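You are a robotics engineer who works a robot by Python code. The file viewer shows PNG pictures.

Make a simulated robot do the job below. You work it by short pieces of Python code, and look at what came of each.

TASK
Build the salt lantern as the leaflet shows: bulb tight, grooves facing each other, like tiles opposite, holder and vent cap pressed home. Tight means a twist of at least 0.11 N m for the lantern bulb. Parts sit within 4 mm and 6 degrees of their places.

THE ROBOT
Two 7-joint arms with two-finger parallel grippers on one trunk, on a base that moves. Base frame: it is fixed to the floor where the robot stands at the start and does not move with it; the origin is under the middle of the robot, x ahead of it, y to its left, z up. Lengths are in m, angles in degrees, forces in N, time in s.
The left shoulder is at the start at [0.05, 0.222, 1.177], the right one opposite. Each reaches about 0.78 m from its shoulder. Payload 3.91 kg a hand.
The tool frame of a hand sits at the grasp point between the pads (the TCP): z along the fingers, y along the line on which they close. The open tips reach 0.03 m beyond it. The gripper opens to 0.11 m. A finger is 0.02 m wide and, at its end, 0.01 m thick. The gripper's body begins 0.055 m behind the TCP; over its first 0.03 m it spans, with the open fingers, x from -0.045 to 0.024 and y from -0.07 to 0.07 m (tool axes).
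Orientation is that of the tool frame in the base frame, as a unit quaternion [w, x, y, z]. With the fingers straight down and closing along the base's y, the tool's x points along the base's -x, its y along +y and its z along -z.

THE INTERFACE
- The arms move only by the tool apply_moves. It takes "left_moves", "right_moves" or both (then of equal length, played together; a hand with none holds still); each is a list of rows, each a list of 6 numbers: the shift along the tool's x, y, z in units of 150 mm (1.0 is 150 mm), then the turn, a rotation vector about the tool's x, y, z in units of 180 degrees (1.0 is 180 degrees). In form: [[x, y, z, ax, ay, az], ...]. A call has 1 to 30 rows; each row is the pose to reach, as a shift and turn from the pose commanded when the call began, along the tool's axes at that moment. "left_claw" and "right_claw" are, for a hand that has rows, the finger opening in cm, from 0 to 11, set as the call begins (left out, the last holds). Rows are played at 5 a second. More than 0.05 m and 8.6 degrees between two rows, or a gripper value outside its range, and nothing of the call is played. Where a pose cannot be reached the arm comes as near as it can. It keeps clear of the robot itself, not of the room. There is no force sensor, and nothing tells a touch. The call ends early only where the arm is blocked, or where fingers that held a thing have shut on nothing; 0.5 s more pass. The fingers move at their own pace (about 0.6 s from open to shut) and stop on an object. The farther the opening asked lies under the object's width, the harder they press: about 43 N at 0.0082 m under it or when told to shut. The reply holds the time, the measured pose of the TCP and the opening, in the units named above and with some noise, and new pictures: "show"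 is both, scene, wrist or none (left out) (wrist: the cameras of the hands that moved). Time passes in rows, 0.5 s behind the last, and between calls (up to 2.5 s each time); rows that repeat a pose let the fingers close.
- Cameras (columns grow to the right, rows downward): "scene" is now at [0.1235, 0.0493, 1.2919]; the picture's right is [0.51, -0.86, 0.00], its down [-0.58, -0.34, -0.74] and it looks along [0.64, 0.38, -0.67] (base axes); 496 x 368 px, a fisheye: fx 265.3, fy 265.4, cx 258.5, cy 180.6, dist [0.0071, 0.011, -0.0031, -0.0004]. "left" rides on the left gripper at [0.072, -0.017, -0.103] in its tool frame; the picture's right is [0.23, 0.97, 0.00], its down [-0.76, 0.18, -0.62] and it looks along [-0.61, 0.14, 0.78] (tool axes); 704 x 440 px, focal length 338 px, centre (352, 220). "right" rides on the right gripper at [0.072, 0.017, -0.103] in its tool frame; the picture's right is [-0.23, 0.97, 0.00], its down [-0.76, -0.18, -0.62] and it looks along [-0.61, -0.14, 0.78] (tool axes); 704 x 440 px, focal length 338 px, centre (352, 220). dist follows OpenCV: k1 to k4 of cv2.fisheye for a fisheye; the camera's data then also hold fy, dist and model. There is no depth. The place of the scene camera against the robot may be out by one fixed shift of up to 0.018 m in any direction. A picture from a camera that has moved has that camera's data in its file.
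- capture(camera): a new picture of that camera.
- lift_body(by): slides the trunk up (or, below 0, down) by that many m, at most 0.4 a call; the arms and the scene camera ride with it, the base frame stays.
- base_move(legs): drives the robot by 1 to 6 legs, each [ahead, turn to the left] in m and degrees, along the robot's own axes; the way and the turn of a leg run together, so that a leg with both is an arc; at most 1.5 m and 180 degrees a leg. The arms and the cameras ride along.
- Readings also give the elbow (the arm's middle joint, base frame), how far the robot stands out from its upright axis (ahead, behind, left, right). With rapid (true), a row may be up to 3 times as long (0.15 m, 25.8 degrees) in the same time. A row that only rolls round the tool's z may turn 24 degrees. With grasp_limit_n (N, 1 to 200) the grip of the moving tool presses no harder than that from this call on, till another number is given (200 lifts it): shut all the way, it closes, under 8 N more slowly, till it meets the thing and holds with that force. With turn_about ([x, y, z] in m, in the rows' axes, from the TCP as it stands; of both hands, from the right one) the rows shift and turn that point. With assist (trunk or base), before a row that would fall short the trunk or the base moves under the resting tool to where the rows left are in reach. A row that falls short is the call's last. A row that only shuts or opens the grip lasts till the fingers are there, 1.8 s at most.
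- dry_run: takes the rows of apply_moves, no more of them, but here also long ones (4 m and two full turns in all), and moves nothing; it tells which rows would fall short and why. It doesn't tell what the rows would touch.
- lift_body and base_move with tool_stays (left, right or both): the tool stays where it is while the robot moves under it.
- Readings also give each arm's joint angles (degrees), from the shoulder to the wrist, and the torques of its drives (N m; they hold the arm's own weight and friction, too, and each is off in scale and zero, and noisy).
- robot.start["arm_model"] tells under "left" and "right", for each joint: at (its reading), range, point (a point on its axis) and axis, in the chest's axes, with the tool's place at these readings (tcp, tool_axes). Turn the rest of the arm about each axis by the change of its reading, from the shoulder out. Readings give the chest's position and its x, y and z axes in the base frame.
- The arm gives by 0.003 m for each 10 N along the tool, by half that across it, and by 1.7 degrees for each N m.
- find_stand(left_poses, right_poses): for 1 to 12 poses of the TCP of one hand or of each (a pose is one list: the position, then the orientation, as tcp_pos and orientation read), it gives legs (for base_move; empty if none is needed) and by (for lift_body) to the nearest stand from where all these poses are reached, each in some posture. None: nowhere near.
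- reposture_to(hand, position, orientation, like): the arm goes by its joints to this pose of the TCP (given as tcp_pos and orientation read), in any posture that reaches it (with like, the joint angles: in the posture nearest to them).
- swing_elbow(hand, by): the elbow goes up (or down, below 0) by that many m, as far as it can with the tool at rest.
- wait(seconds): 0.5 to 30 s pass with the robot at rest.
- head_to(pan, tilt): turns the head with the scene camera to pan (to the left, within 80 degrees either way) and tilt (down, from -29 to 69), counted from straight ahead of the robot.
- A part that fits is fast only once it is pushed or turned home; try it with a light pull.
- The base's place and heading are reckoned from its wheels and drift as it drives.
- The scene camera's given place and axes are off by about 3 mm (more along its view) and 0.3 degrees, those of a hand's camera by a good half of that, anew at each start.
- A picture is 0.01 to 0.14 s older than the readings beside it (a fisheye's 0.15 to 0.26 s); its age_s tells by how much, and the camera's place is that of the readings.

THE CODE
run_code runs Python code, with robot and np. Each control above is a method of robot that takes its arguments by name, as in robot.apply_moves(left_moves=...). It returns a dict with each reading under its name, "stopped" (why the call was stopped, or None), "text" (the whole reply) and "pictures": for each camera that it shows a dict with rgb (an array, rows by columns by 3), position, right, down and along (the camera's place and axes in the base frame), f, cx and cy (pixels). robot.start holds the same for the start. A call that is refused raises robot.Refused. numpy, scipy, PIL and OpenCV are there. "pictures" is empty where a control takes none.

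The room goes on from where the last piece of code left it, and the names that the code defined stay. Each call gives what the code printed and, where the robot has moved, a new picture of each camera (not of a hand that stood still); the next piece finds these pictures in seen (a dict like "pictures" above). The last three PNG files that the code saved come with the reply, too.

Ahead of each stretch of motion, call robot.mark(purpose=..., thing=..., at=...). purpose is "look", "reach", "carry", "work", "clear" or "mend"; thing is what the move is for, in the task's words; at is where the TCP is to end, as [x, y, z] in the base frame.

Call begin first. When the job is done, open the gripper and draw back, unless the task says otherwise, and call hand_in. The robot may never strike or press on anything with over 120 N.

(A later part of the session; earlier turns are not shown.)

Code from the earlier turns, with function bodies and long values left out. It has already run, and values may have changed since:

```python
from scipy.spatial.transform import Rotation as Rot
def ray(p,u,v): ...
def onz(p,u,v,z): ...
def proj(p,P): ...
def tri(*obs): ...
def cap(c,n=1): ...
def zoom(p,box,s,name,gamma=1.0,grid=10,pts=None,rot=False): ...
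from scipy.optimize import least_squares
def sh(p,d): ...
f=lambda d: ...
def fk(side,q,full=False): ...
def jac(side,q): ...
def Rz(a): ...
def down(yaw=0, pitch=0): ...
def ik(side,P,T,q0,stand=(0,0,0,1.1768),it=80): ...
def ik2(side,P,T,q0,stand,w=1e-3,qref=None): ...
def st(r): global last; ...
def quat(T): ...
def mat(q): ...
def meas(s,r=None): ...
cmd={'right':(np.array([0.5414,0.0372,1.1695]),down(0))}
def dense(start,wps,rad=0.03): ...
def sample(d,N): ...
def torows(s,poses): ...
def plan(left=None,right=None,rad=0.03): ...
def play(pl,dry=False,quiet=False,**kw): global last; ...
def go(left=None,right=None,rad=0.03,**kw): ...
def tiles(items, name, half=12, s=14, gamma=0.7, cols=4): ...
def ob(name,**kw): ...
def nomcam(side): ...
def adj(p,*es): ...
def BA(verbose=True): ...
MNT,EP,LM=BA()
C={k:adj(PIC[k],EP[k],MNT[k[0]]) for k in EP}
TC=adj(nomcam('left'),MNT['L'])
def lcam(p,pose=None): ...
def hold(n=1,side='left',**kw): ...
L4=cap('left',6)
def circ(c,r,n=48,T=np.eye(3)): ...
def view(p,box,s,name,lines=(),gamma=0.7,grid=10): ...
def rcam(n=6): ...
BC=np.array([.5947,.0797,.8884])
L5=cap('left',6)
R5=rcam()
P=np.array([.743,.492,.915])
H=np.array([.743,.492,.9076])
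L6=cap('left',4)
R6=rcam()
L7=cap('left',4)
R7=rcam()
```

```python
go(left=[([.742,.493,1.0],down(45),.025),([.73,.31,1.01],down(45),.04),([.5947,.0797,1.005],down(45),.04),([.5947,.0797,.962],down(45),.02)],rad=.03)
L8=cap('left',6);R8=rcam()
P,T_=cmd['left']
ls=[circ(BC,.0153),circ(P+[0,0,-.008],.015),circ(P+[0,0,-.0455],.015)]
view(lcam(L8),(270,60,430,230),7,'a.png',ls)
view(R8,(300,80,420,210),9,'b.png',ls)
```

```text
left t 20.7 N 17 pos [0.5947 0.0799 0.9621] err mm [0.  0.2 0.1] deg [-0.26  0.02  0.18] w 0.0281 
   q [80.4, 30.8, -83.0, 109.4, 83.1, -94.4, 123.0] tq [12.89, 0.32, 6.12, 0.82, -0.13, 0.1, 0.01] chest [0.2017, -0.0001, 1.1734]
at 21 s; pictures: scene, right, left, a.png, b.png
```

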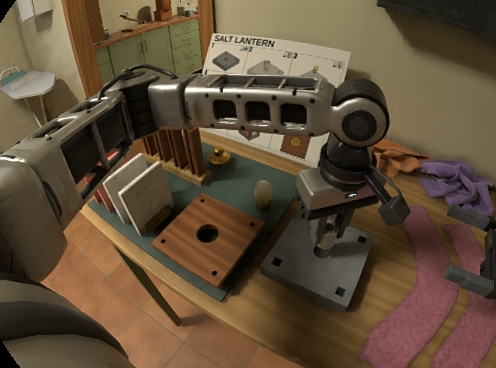

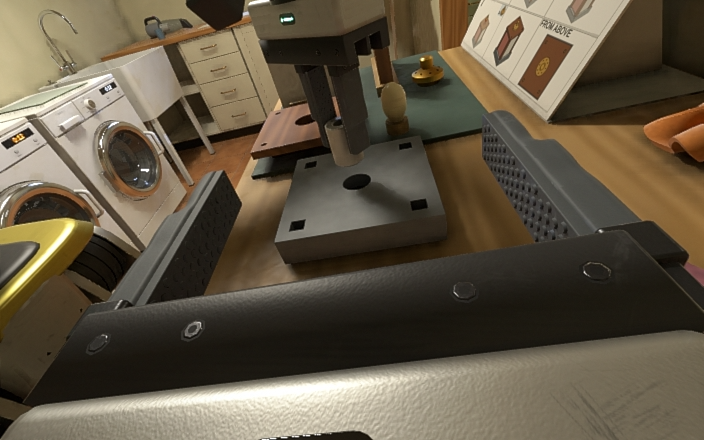

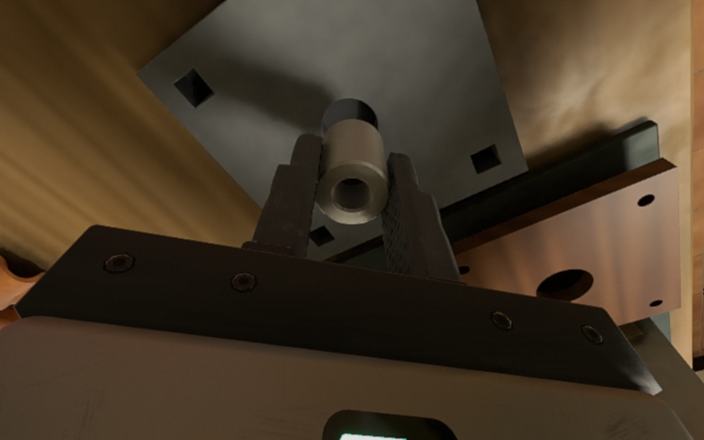

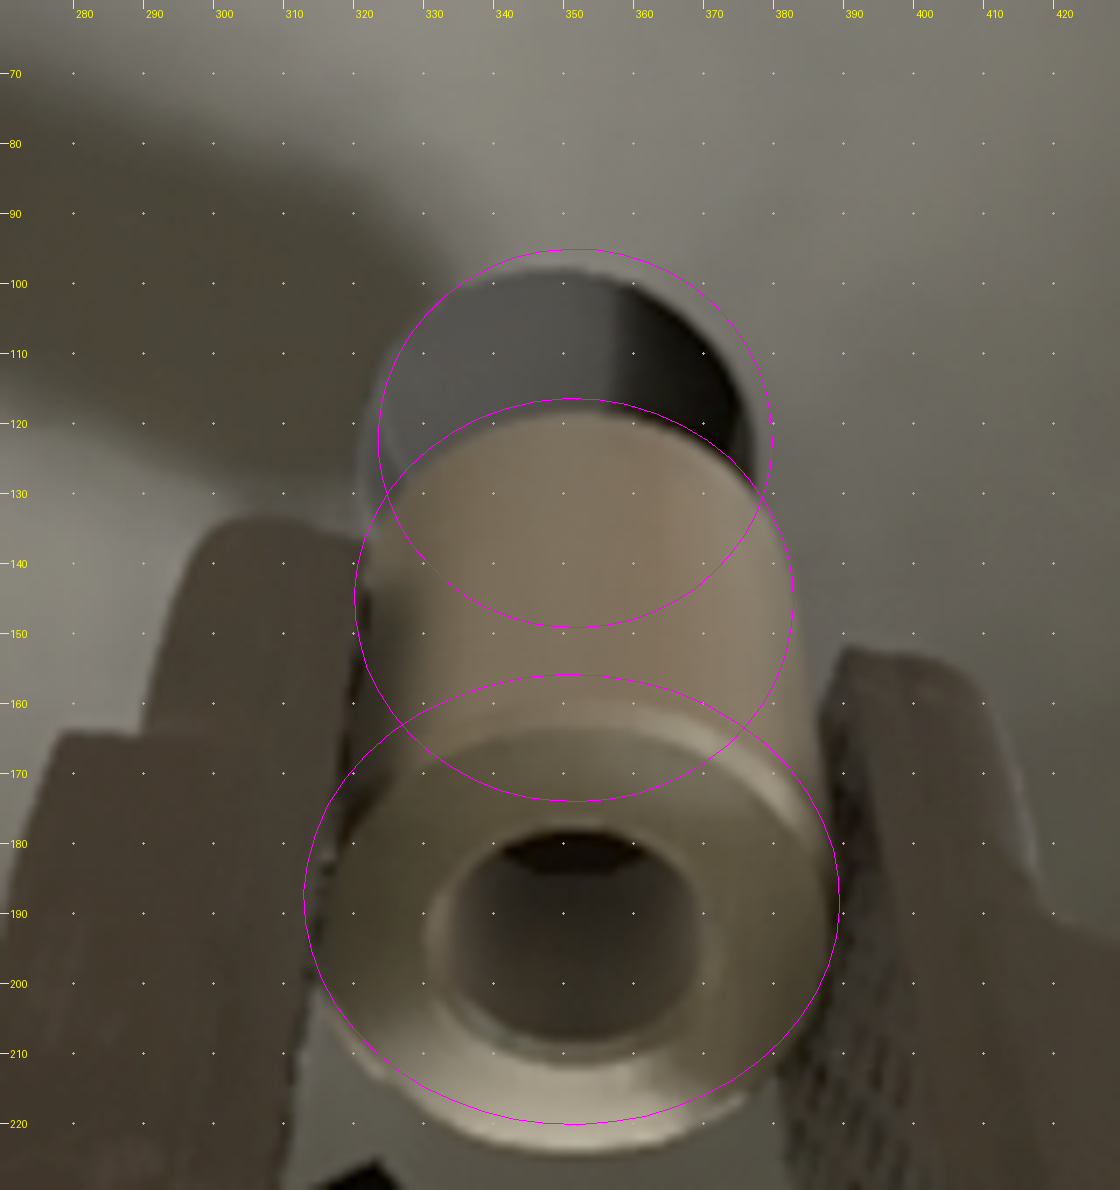

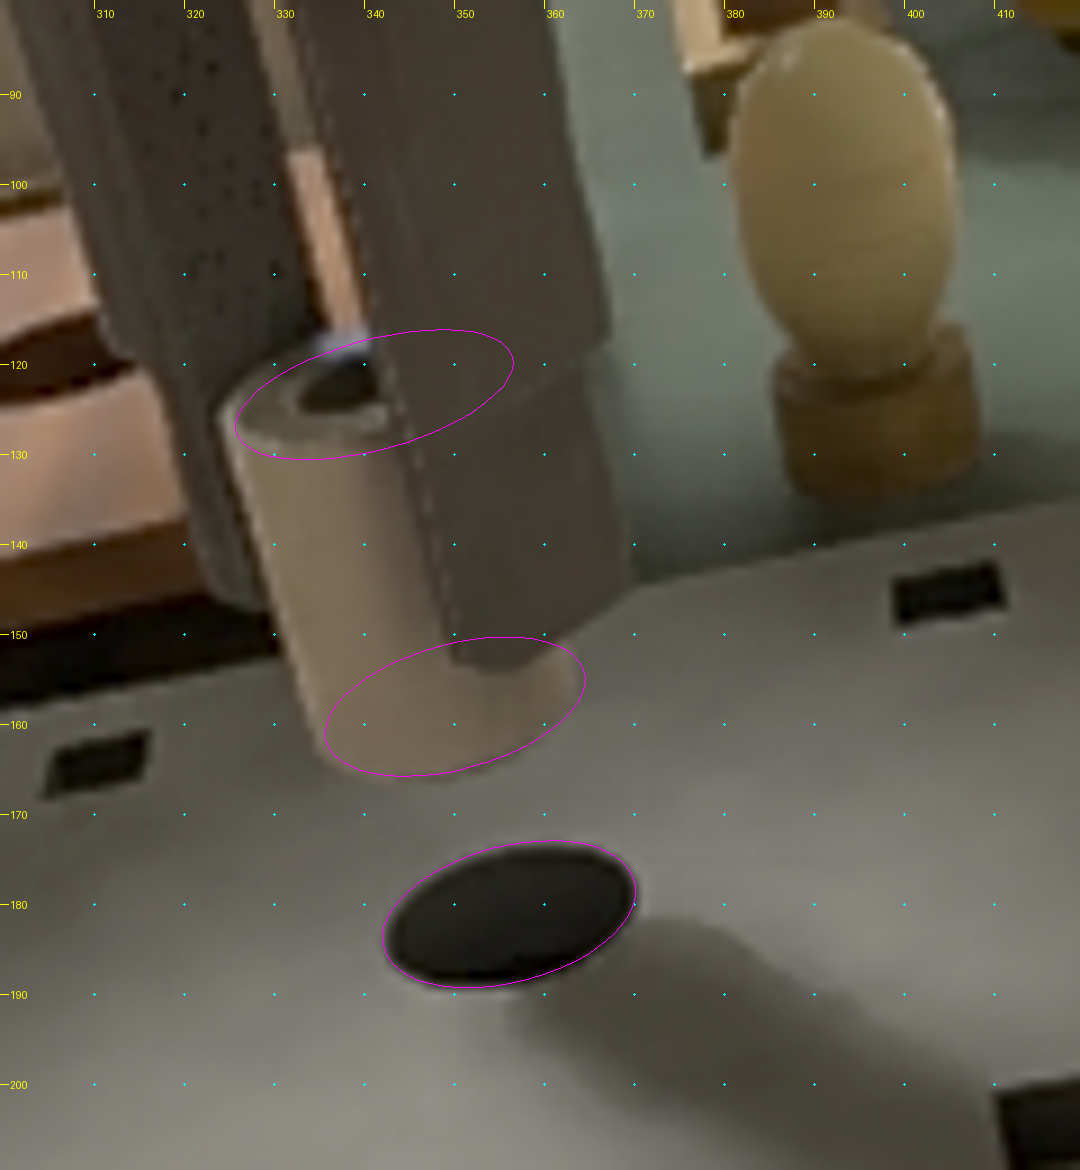

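```python
from scipy.ndimage import map_coordinates, gaussian_filter
def seg(a,b,n=8,m=.15):
    t=np.linspace(m,1-m,n)[:,None];return np.array(a)*(1-t)+np.array(b)*t
def edgepts(p,L,rng,img=None):
    if '_g' not in p or p.get('_gid')!=id(p['rgb']):
        p['_g']=[gaussian_filter(np.sqrt(p['rgb'][...,c].astype(float)+4),.6) for c in range(3)];p['_gid']=id(p['rgb'])
    uv=proj(p,L);t=np.gradient(uv,axis=0);t/=np.linalg.norm(t,axis=1)[:,None];nn=np.stack([-t[:,1],t[:,0]],1)
    s=np.arange(-rng-.5,rng+.51,.1);Q=uv[:,None]+s[None,:,None]*nn[:,None]
    g=sum(np.gradient(map_coordinates(G,[Q[...,1],Q[...,0]],order=3,mode='nearest'),axis=1)**2 for G in p['_g'])**.5*10
    i=g.argmax(1);ok=(i>3)&(i<len(s)-4)&(g.max(1)>.12)&(uv[:,0]>3)&(uv[:,1]>3)&(uv[:,0]<p['rgb'].shape[1]-4)
    return uv+s[i][:,None]*nn,nn,ok
def efit(model,sig,x0=None,rngs=(4,2.5,1.5,1.5)):
    sig=np.array(sig,float);xp=np.zeros(len(sig));x=xp.copy() if x0 is None else np.array(x0,float)
    for rng in rngs:
        E=[edgepts(p,L,rng) for p,L in model(x)]
        def f(x): return np.concatenate([(((proj(p,L)-e)*n).sum(1))[ok]/.5 for (p,L),(e,n,ok) in zip(model(x),E)]+[(x-xp)/sig])
        s=least_squares(f,x,loss='soft_l1');x=s.x
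    rr=s.fun[:-len(sig)]*.5
    print('fit',x.round(2),'sd',np.sqrt(np.diag(np.linalg.inv(s.jac.T@s.jac))).round(2),'n',len(rr),'med',np.median(np.abs(rr)).round(2))
    return x
BY=-0.95
def B(x,y,z=0): return BC+Rz(BY)@np.array([x,y,z])
def sq(c,h,yaw=None):
    R=Rz(BY if yaw is None else yaw);return [np.array(c)+R@np.array([a*h,b*h,0]) for a,b in [(1,1),(-1,1),(-1,-1),(1,-1),(1,1)]]
def sides(pl,n=6,m=.2): return [seg(pl[i],pl[i+1],n,m) for i in range(len(pl)-1)]
HOLE={'FL':B(.058,.058),'FR':B(.058,-.058),'NL':B(-.058,.058),'NR':B(-.058,-.058)}
def pose_(x,pose):
    return pose[0]+np.array(x[:3])*1e-3,Rot.from_rotvec(np.radians(x[3:6])).as_matrix()@pose[1]
def prep(p):
    p['_g']=[gaussian_filter(np.sqrt(p['rgb'][...,c].astype(float)+4),.6) for c in range(3)];p['_gid']=id(p['rgb']);return p
def lcam(p,pose=None):
    if '_g' not in p: prep(p)
    P,T=pose or cmd['left'];q=dict(TC);q.update({k:p[k] for k in ('rgb','_g','_gid')});q['position']=P+T@TC['position']
    for k in ('right','down','along'): q[k]=T@TC[k]
    return q
def m(x):
    c=lcam(L8,pose_(x,cmd['left']));h=.007+x[6]*1e-3
    return [(c,l) for l in sides(sq(HOLE['FR'],h))+sides(sq(HOLE['NL'],h))+sides(sq(HOLE['FL'],h))+[circ(BC,.015+x[7]*1e-3)[19:42]]+[circ(LM[k],.004,16) for k in ('rNR','rNL')]]
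x=efit(m,[3,3,3,.3,.3,.3,1,1]);pose8=pose_(x,cmd['left']);print(pose8[0],meas('left')[0],L8['position']-lcam(L8)['position'])
c=lcam(L8,pose8);view(c,(150,50,520,260),4,'a.png',[l for _,l in m(x)])
prep(R8)
def m2(x):
    c=lcam(L8,pose8);P,T=pose8;o=P+T@np.array([x[0],x[1],x[2]+6])*1e-3;ax=T[:,2];r=.0149+x[3]*1e-3;h=.038+x[4]*1e-3
    return [(c,circ(o,r)[-1:].repeat(1,0)[:0].tolist()+circ(o,r)[0:13].tolist()),(c,circ(o+ax*h,r)[20:41]),(R8,circ(o+ax*h,r)[25:44]),(R8,seg(o+[-r,0.0015,0],o+ax*h+[-r,0.0015,0])),(c,seg(o+T@[.004,r*.963,0],o+ax*h+T@[.004,r*.963,0],6,.3))]
x2=efit(m2,[2,.3,3,.3,3])
view(c,(270,60,430,230),7,'b.png',[l for cc,l in m2(x2) if cc is not R8])
```

```text
fit [-1.85 -0.58  0.43 -0.15  0.25  0.17  0.04  0.41] sd [0.15 0.1  0.13 0.07 0.08 0.03 0.04 0.08] n 128 med 0.2
[0.5928 0.0791 0.9624] [0.5947 0.0799 0.9621] [-0.0009  0.0003 -0.0009]
fit [-1.61  0.62  2.    0.4   0.76] sd [0.24 0.09 0.49 0.16 0.49] n 65 med 0.3
at 21 s; pictures: a.png, b.png
```

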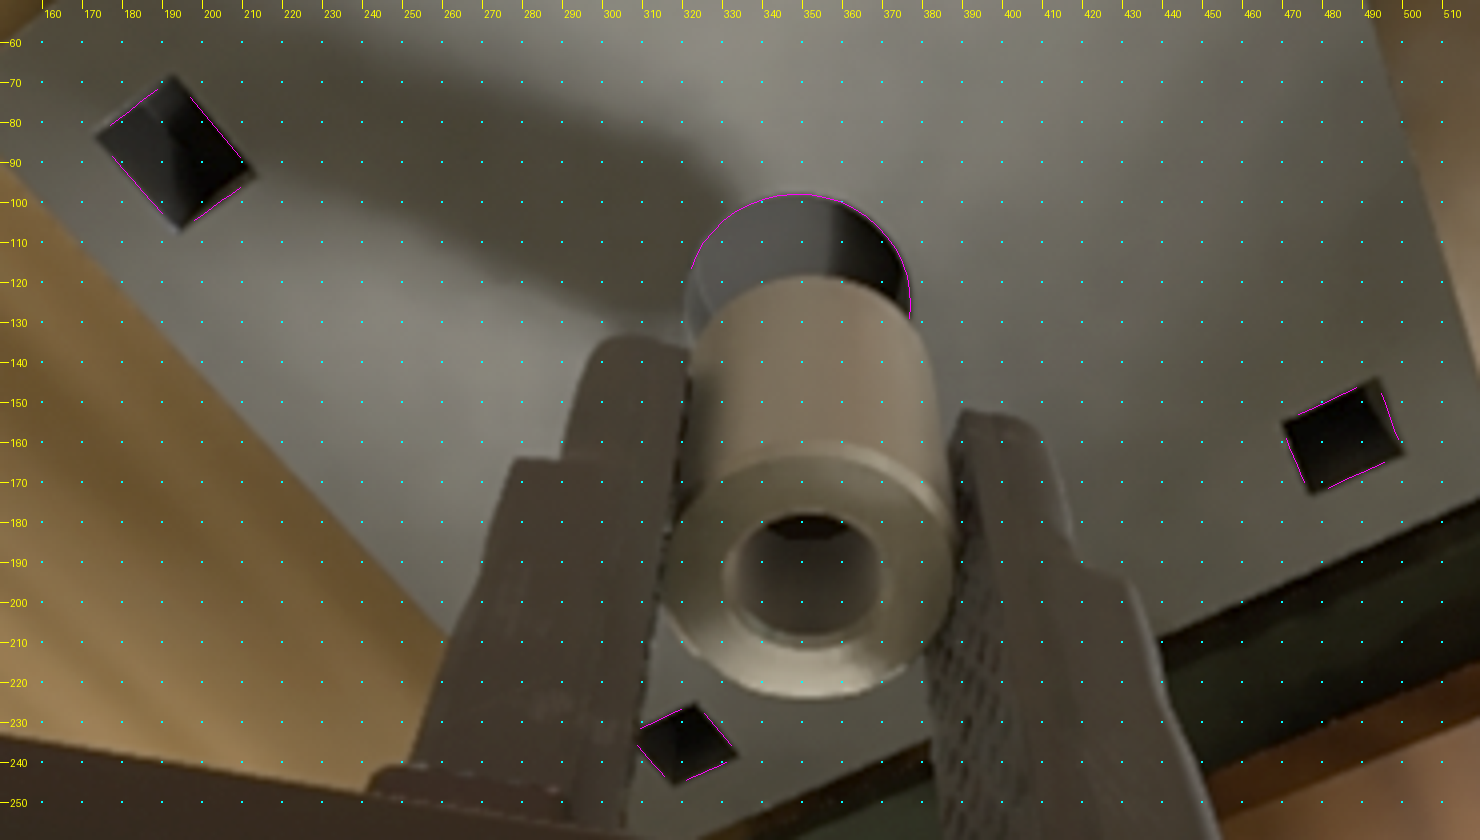

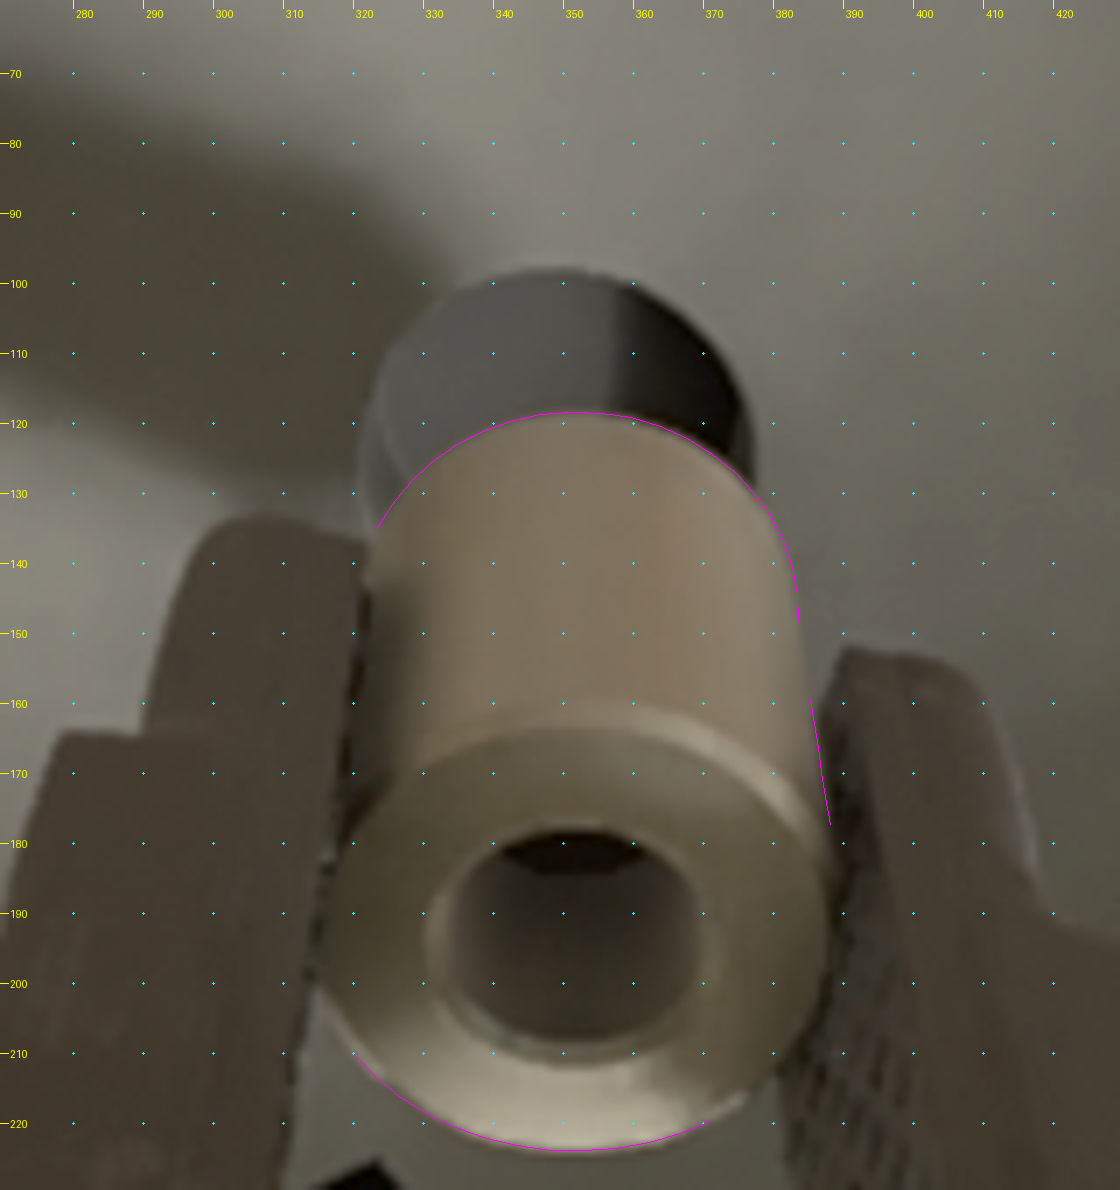

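```python
def force(r0,r1):
    J=jac('left',r1['left_joint angles']);dt=np.array(r1['left_joint torques'])-r0['left_joint torques']
    return np.linalg.lstsq(J[:3].T,dt,rcond=None)[0].round(1)
hx,hy=.5963,.0791
go(left=[([hx,hy,.942],down(45),.012),([hx,hy,.930],down(45),.004)],rad=.003)
r_a=last
L9=cap('left',4);R9=rcam()
tiles([(L9,352,160,'L'),(R9,355,170,'R')],'a.png',half=60,s=6,cols=2,gamma=.6)
```

```text
left t 22.3 N 6 pos [0.5964 0.0806 0.9319] err mm [0.1 1.5 1.9] deg [-0.28  0.38  0.03] w 0.0281 
   q [77.3, 30.6, -85.1, 108.1, 79.4, -91.7, 121.9] tq [13.28, 0.69, 6.37, 0.53, -0.35, 0.0, -0.02] chest [0.2016, -0.0002, 1.1734]
at 22 s; pictures: scene, left, a.png
```

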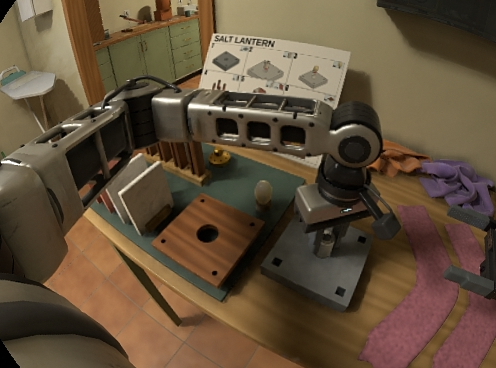

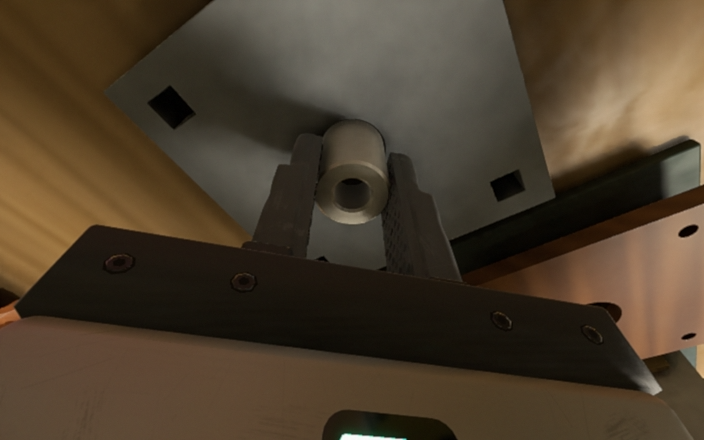

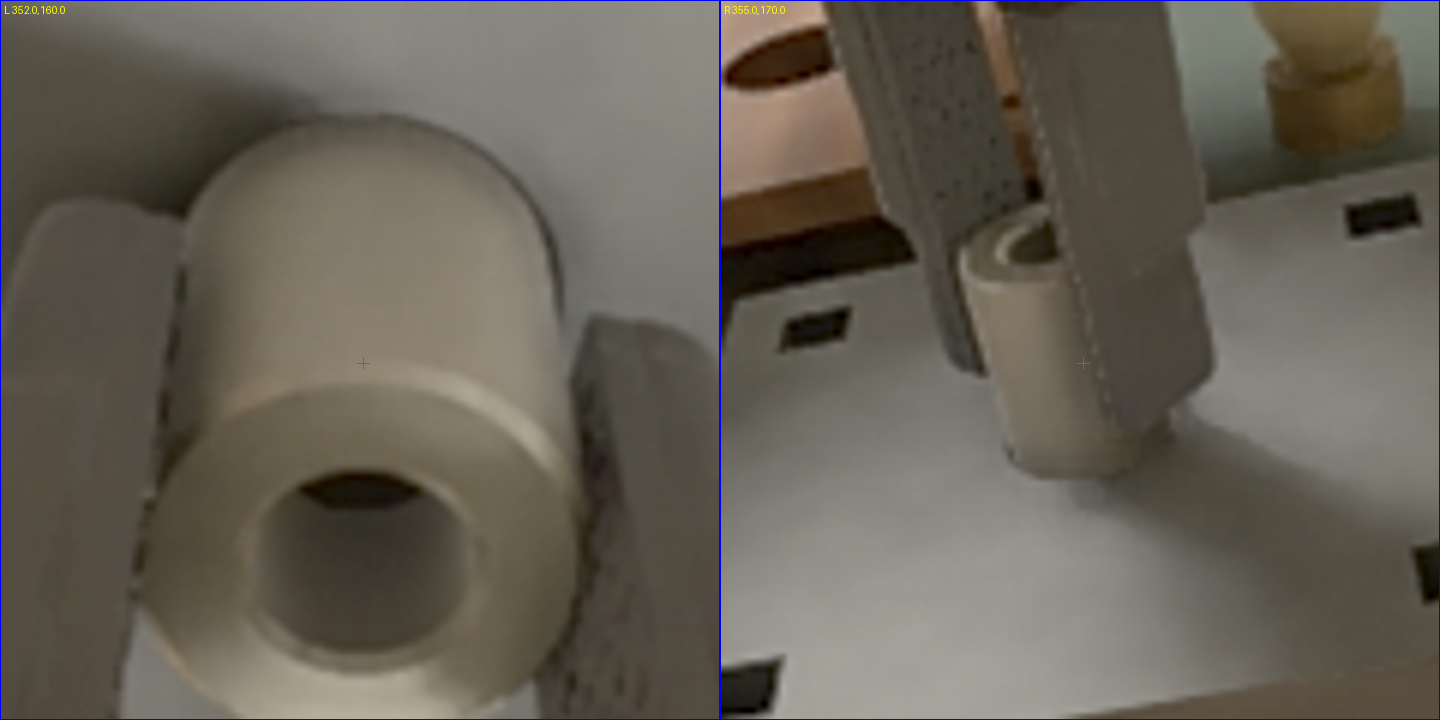

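```python
def locbase(p,holes=('FR','NL'),extra=(),pose=None):
    pose=pose or cmd['left']
    def m(x):
        c=lcam(p,pose_(x,pose));return [(c,l) for l in sum([sides(sq(HOLE[h],.007)) for h in holes],[])+list(extra)]
    x0=np.concatenate([(meas('left')[0]-pose[0])*1000+[-1.5,-.8,0],[0,0,0]])
    x=efit(m,[5,5,8,.3,.3,.3],x0=x0,rngs=(6,4,2,1.5));return pose_(x,pose)
RH=[circ(LM[k],.004,16) for k in ('rNR','rNL')]
print(locbase(L9,extra=RH)[0])
robot.mark(purpose='work',thing='holder',at=[hx,hy,0.92])
hx,hy=.596,.0793
go(left=[([hx,hy,.9114],down(45),.004)])
print('F',force(r_a,last))
L10=cap('left',4);R10=rcam()
print(locbase(L10,extra=RH[:0])[0])
tiles([(L10,352,175,'L'),(R10,355,170,'R')],'a.png',half=60,s=6,cols=2,gamma=.6)
```

```text
fit [-1.07 -0.1   1.88 -0.1   0.46  0.24] sd [0.18 0.08 0.13 0.08 0.14 0.03] n 81 med 0.3
[0.5952 0.079  0.9319]
left t 23.7 N 6 pos [0.5973 0.0799 0.9206] err mm [1.3 0.6 9.2] deg [-0.19  0.17  0.18] w 0.0281 
   q [75.9, 30.5, -85.8, 107.5, 77.9, -90.6, 121.5] tq [8.84, 0.37, 2.67, -0.76, -0.71, 0.57, -0.01] chest [0.201, -0.001, 1.1742]
F [  2.6  -2.8 -15. ]
fit [-1.29 -0.65  8.89 -0.02  0.36  0.17] sd [0.39 0.24 0.13 0.27 0.38 0.14] n 48 med 0.3
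[0.5947 0.0787 0.9203]
at 24 s; pictures: scene, right, left, a.png
```

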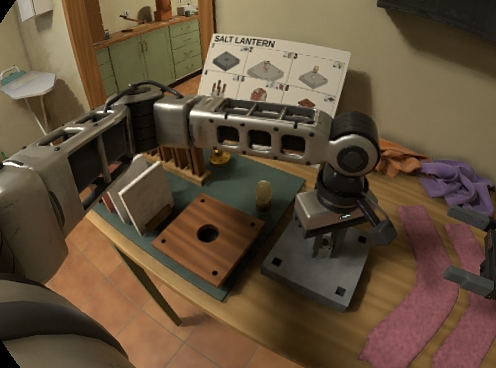

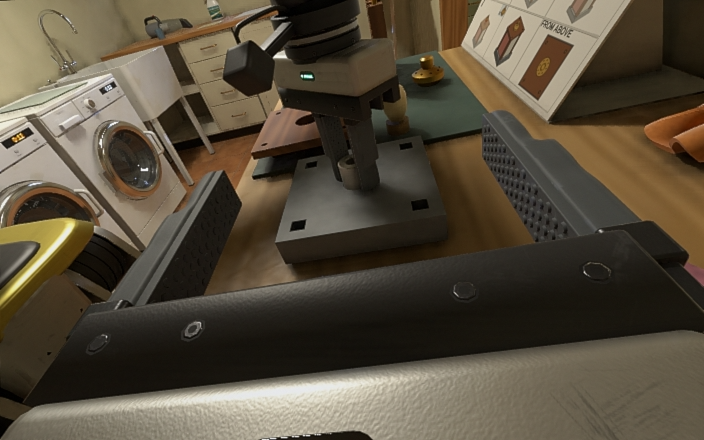

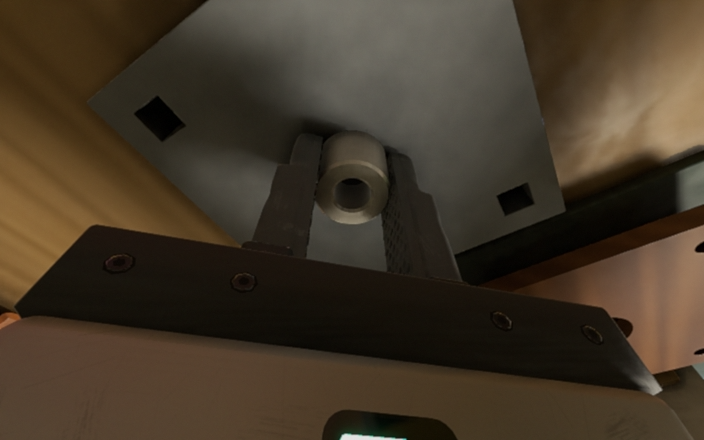

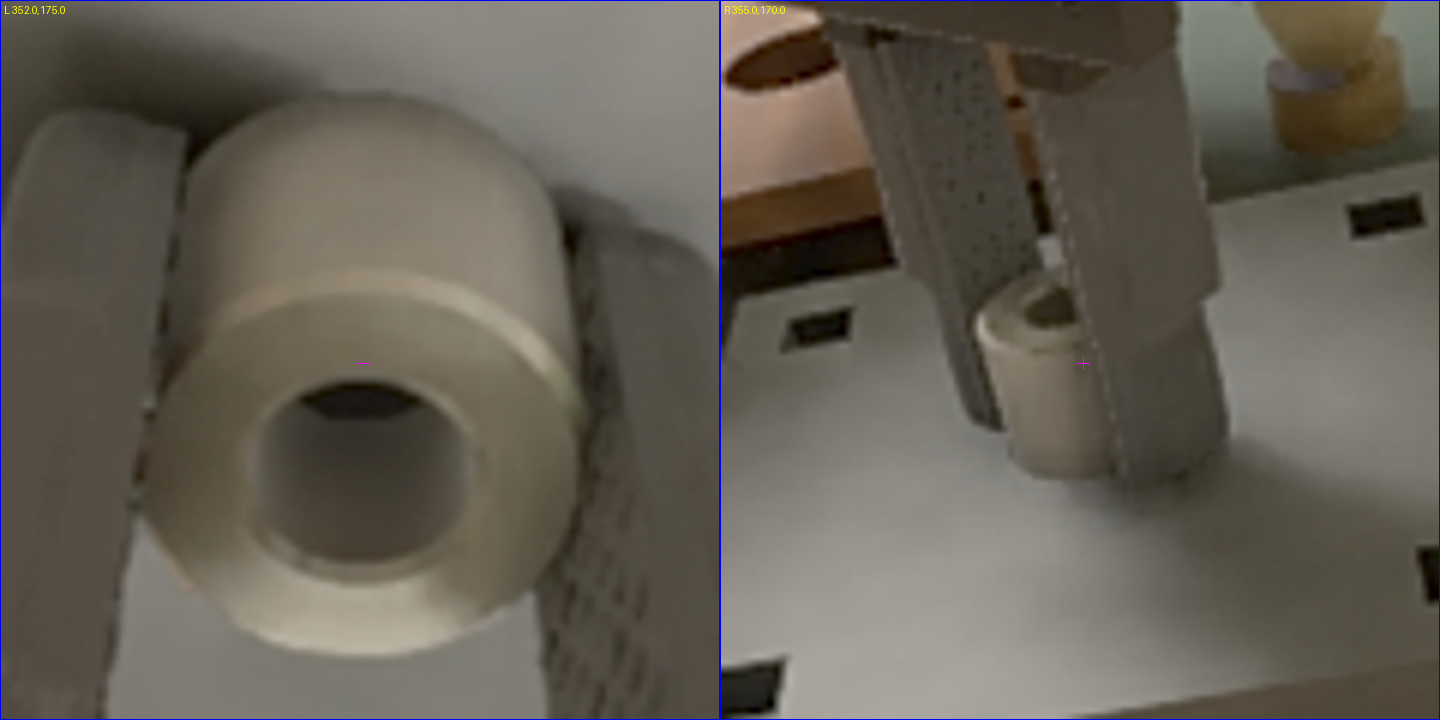

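```python
go(left=[([hx,hy,.9035],down(45),.004)])
print('F',force(r_a,last))
L11=cap('left',4);print(locbase(L11)[0])
go(left=[([hx,hy,.9245],down(45),.007)])
print('F',force(r_a,last))
L12=cap('left',4);R12=rcam();print(locbase(L12)[0])
tiles([(L11,352,175,'press'),(L12,352,175,'pull'),(R10,355,190,'R before'),(R12,355,190,'R pull')],'a.png',half=60,s=5,cols=2,gamma=.6)
```

```text
left t 24.2 N 2 pos [0.5973 0.0798 0.9206] err mm [ 1.3  0.5 17.1] deg [-0.04  0.11  0.03] w 0.0281 
   q [75.8, 30.3, -85.8, 107.3, 77.7, -90.7, 121.5] tq [2.83, 1.18, -1.52, -1.62, -1.17, 1.42, -0.03] chest [0.1994, 0.0002, 1.1733]
F [  4.   -4.1 -32.3]
fit [-1.38 -0.64 16.78 -0.01  0.28  0.15] sd [0.35 0.24 0.13 0.26 0.34 0.14] n 48 med 0.26
[0.5946 0.0787 0.9203]
left t 25.7 N 5 pos [0.5944 0.0807 0.9241] err mm [-1.6  1.4 -0.4] deg [-0.03  0.36  0.18] w 0.0281 
   q [76.2, 30.4, -85.2, 107.7, 78.4, -91.5, 121.8] tq [16.18, -0.41, 8.52, 1.27, -0.38, 0.36, 0.03] chest [0.201, 0.0012, 1.1741]
F [ 0.1 -1.9  7.6]
fit [-1.18 -0.5  -1.58 -0.01  0.57  0.25] sd [0.5  0.27 0.14 0.27 0.48 0.17] n 47 med 0.3
[0.5948 0.0788 0.9229]
at 26 s; pictures: scene, right, left, a.png
```

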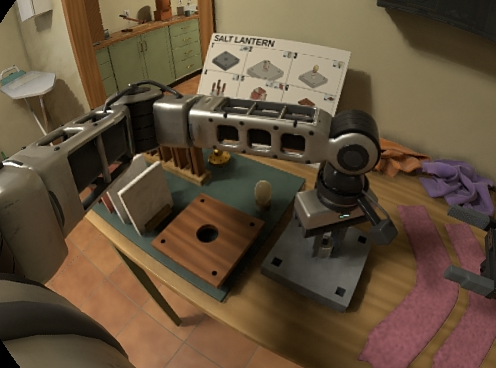

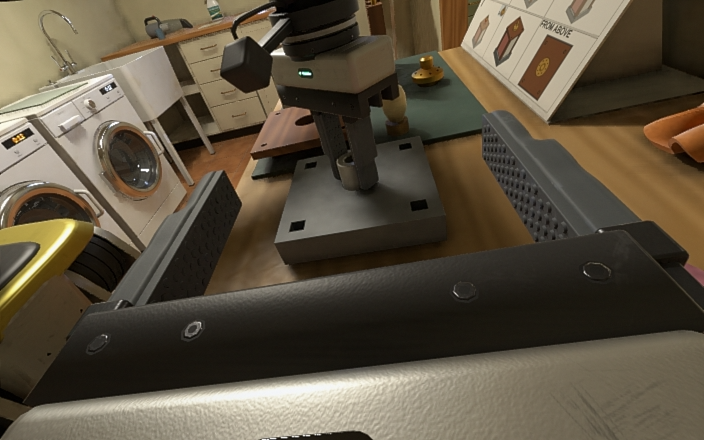

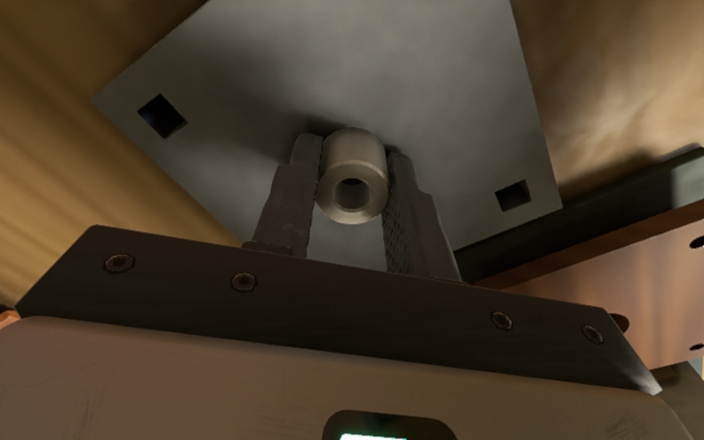

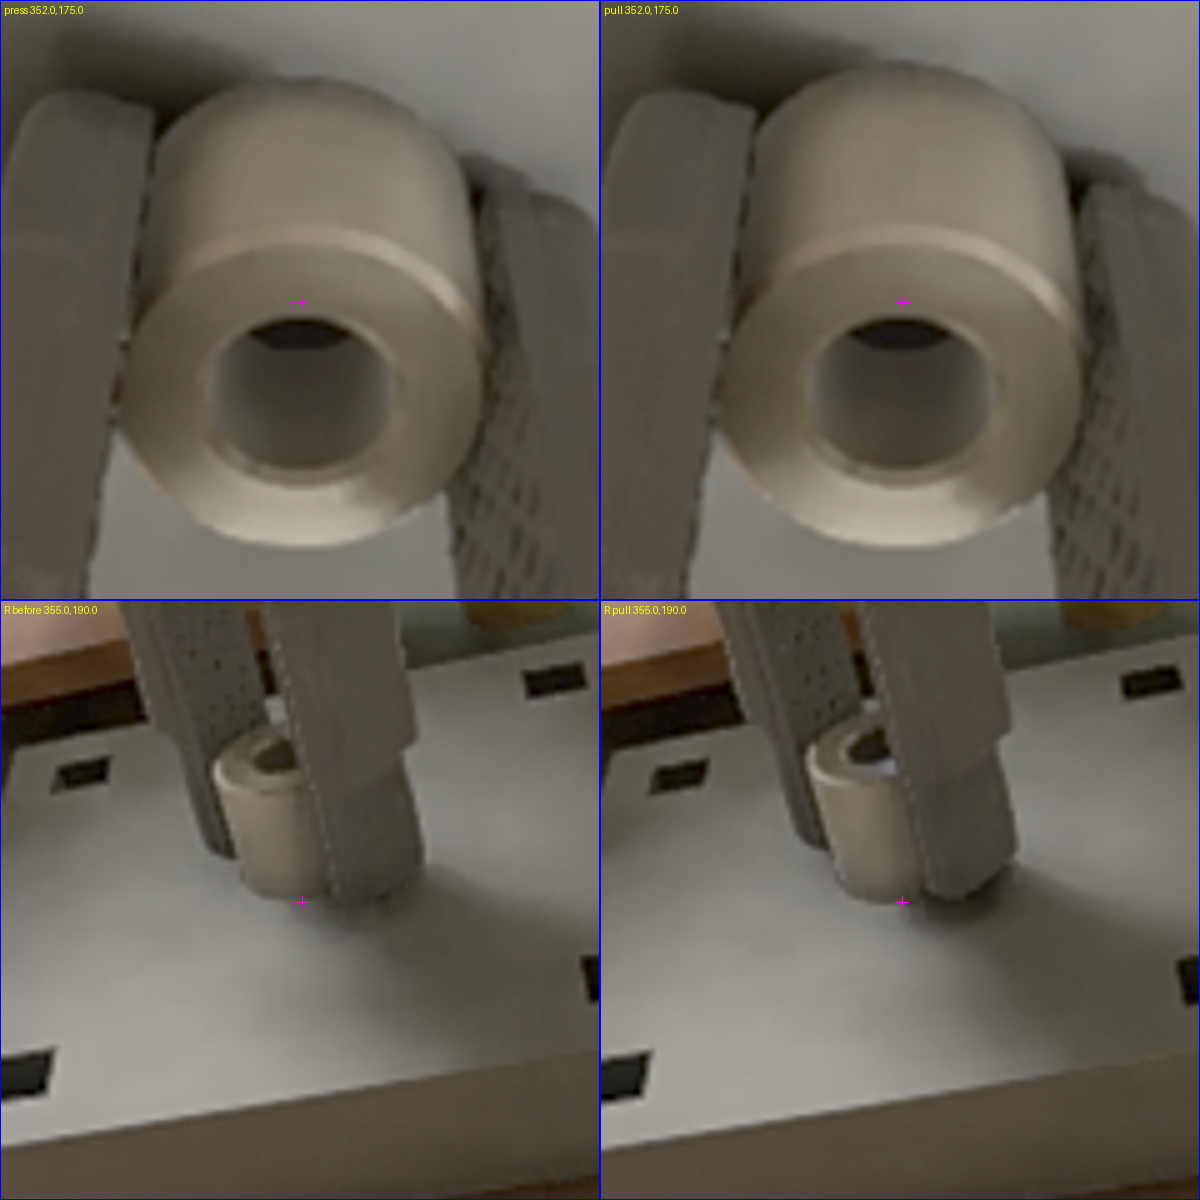

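```python
def fingerlines(pose,w,z=.029):
    P,T=pose;out=[]
    for s in (1,-1):
        out.append(np.array([[.0096,s*w/2,z-.02],[.0096,s*w/2,z],[.0096,s*(w/2+.01),z],[-.0096,s*(w/2+.01),z],[-.0096,s*(w/2+.01),z-.02]])@T.T+P)
    return out
view(R8,(310,110,380,175),16,'a.png',fingerlines(pose8,.0281),gamma=.55)
view(R10,(320,140,390,205),16,'b.png',fingerlines((np.array([.5947,.0787,.9203]),down(45)),.0281,.0319),gamma=.55)
```

```text
at 26 s; pictures: a.png, b.png
```

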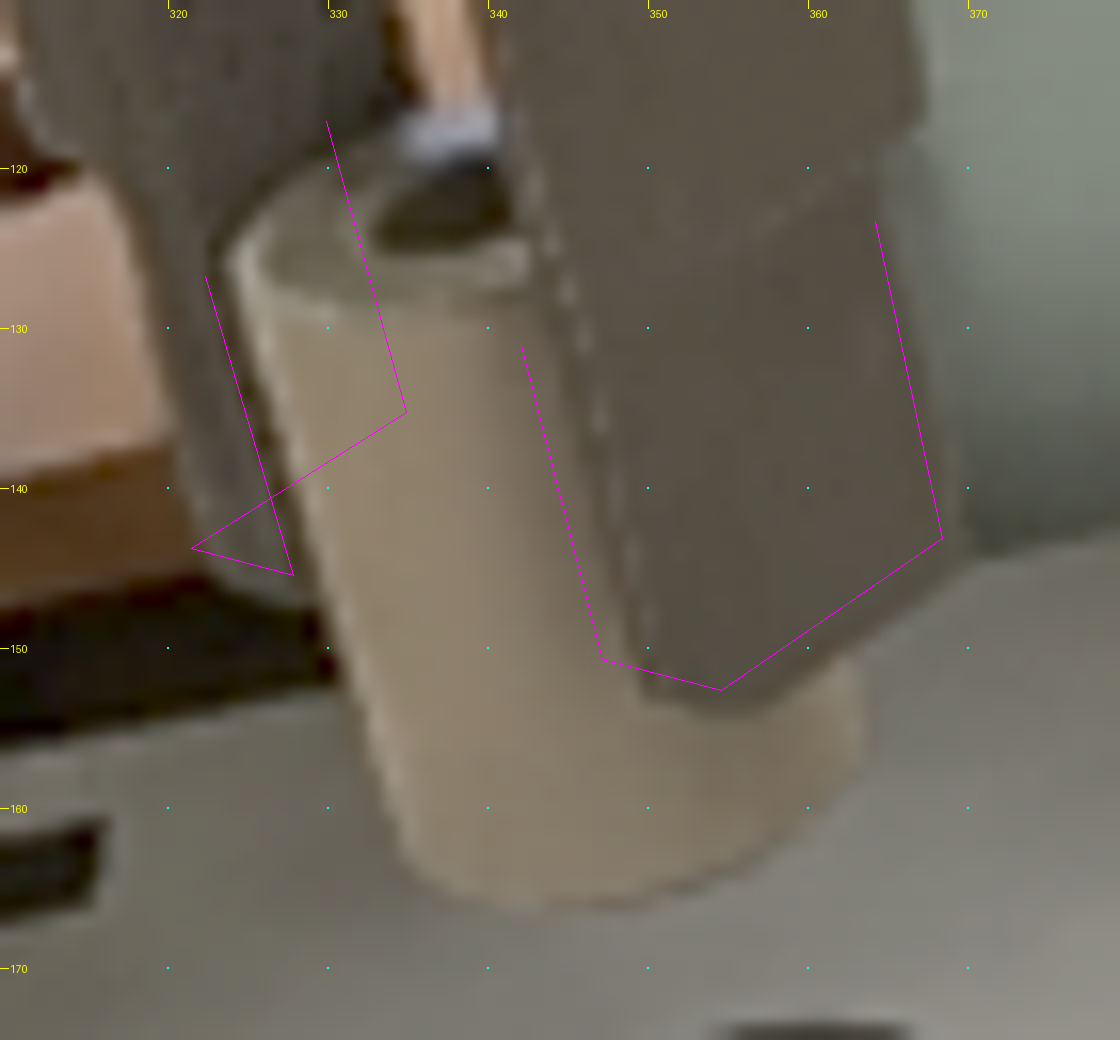

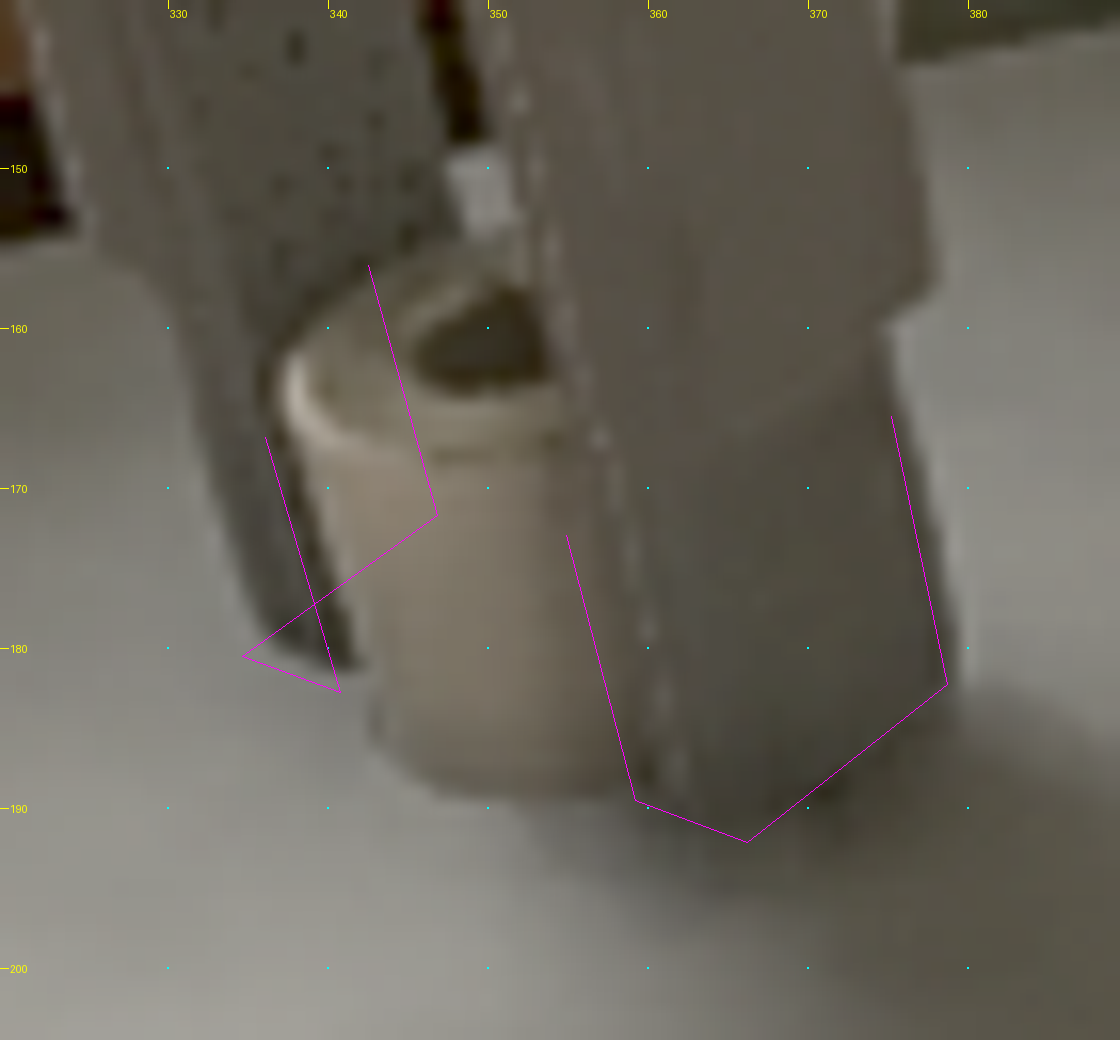

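```python
robot.mark(purpose='mend',thing='holder',at=[hx,hy,0.926])
hold(1,left_claw=3.6)
go(left=[([hx,hy,.9295],down(45),.005)])
hold(1,left_claw=0)
L13=cap('left',4);print(locbase(L13)[0])
go(left=[([hx,hy,.950],down(45),.008)])
L14=cap('left',4);R14=rcam();pose14=locbase(L14,extra=RH);print(pose14[0])
tiles([(L13,352,155,'regrip'),(L14,352,155,'lift'),(R14,355,170,'R')],'a.png',half=60,s=5,cols=3,gamma=.6)
```

```text
left t 26.4 N 1 pos [0.5954 0.0789 0.9262] err mm [-0.6 -0.4  1.7] deg [-0.13  0.32  0.18] w 0.0362 
   q [76.4, 30.4, -85.0, 107.7, 78.6, -91.7, 121.8] tq [12.72, 0.67, 5.64, 1.39, -0.04, 0.1, 0.03] chest [0.2009, 0.001, 1.1741]
left t 27.2 N 2 pos [0.5954 0.0809 0.9323] err mm [-0.6  1.6  2.8] deg [-0.03  0.36  0.18] w 0.0362 
   q [76.8, 30.7, -84.6, 108.2, 79.1, -92.2, 121.9] tq [13.51, 0.67, 6.25, 1.2, 0.06, -0.05, 0.04] chest [0.2008, 0.0011, 1.1741]
left t 27.7 N 1 pos [0.5958 0.0806 0.9327] err mm [-0.2  1.3  3.2] deg [-0.19  0.17  0.18] w 0.0279 
   q [76.8, 30.7, -84.5, 108.2, 79.1, -92.1, 121.9] tq [12.55, 1.35, 5.6, 1.27, 0.09, -0.24, 0.03] chest [0.2009, 0.0009, 1.1741]
fit [-0.94  0.21  2.49  0.01  0.47  0.27] sd [0.52 0.29 0.15 0.27 0.44 0.15] n 48 med 0.28
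[0.5951 0.0795 0.932 ]
left t 28.8 N 4 pos [0.5955 0.0812 0.9515] err mm [-0.5  1.9  1.5] deg [-0.19  0.17  0.18] w 0.028 
   q [78.6, 30.6, -82.9, 108.8, 81.4, -94.3, 122.4] tq [13.7, -0.16, 6.27, 0.88, 0.01, -0.04, 0.06] chest [0.2008, 0.001, 1.1741]
fit [-1.21  0.21  0.87 -0.    0.5   0.23] sd [0.24 0.11 0.15 0.09 0.16 0.04] n 82 med 0.29
[0.5948 0.0795 0.9509]
at 29 s; pictures: scene, right, left, a.png
```

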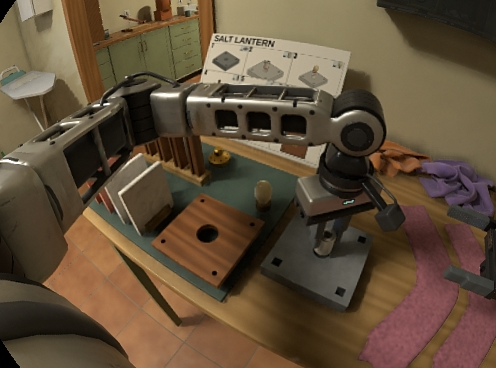

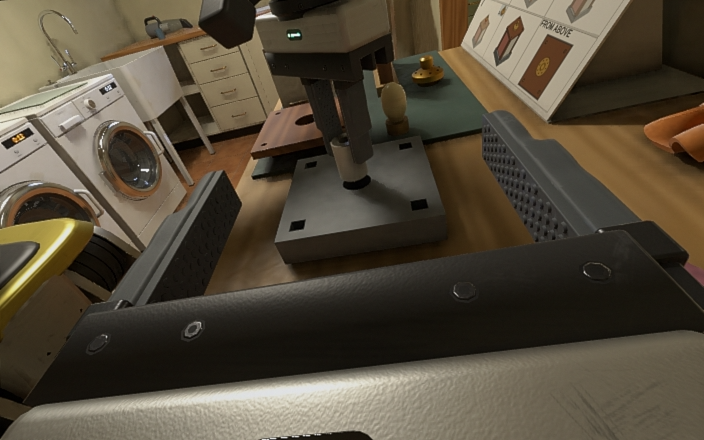

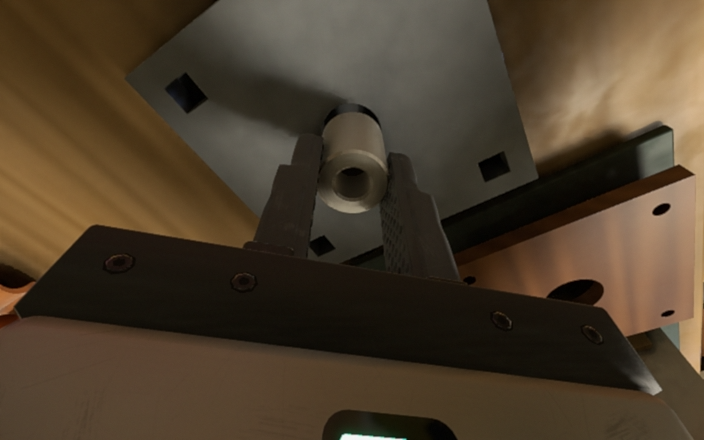

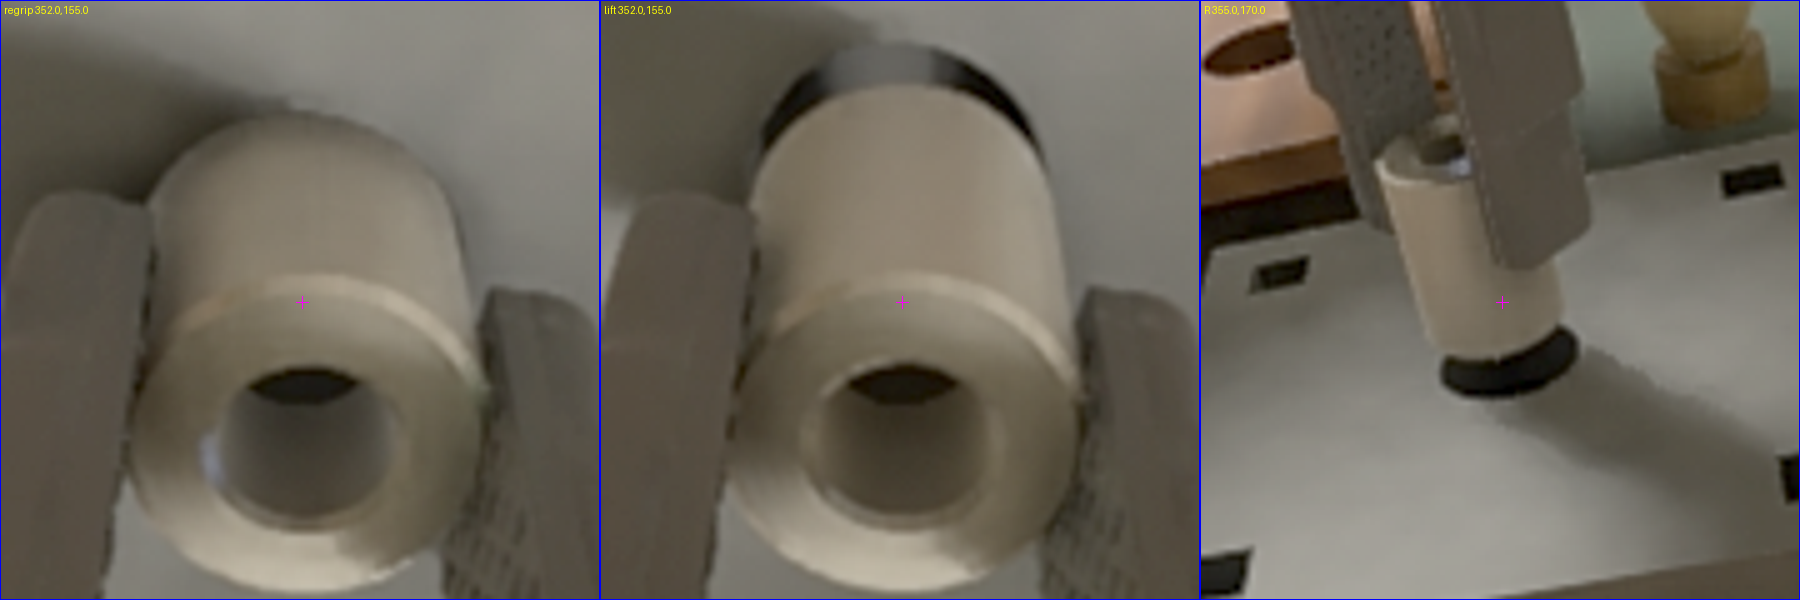

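```python
robot.mark(purpose='work',thing='holder',at=[hx,hy,0.928])
hx,hy=.596,.0791
go(left=[([hx,hy,.911],down(45),.005)])
print('F',force(r_a,last))
L15=cap('left',4);R15=rcam();print(locbase(L15)[0])
tiles([(L14,352,155,'lift'),(L15,352,155,'press'),(R10,355,170,'R first'),(R15,355,170,'R')],'a.png',half=60,s=5,cols=2,gamma=.6)
```

```text
left t 30.8 N 9 pos [0.5966 0.0803 0.9255] err mm [ 0.6  1.2 14.5] deg [0.02 0.26 0.13] w 0.028 
   q [76.5, 30.3, -85.6, 107.3, 78.4, -91.3, 121.6] tq [3.62, -0.98, -0.31, -1.04, -0.57, 1.84, -0.01] chest [0.1995, 0.0005, 1.1745]
F [  3.3  -8.4 -29.6]
fit [-0.96  0.33 14.72 -0.    0.29  0.16] sd [0.39 0.27 0.13 0.27 0.36 0.14] n 48 med 0.29
[0.595  0.0794 0.9257]
at 31 s; pictures: scene, right, left, a.png
```

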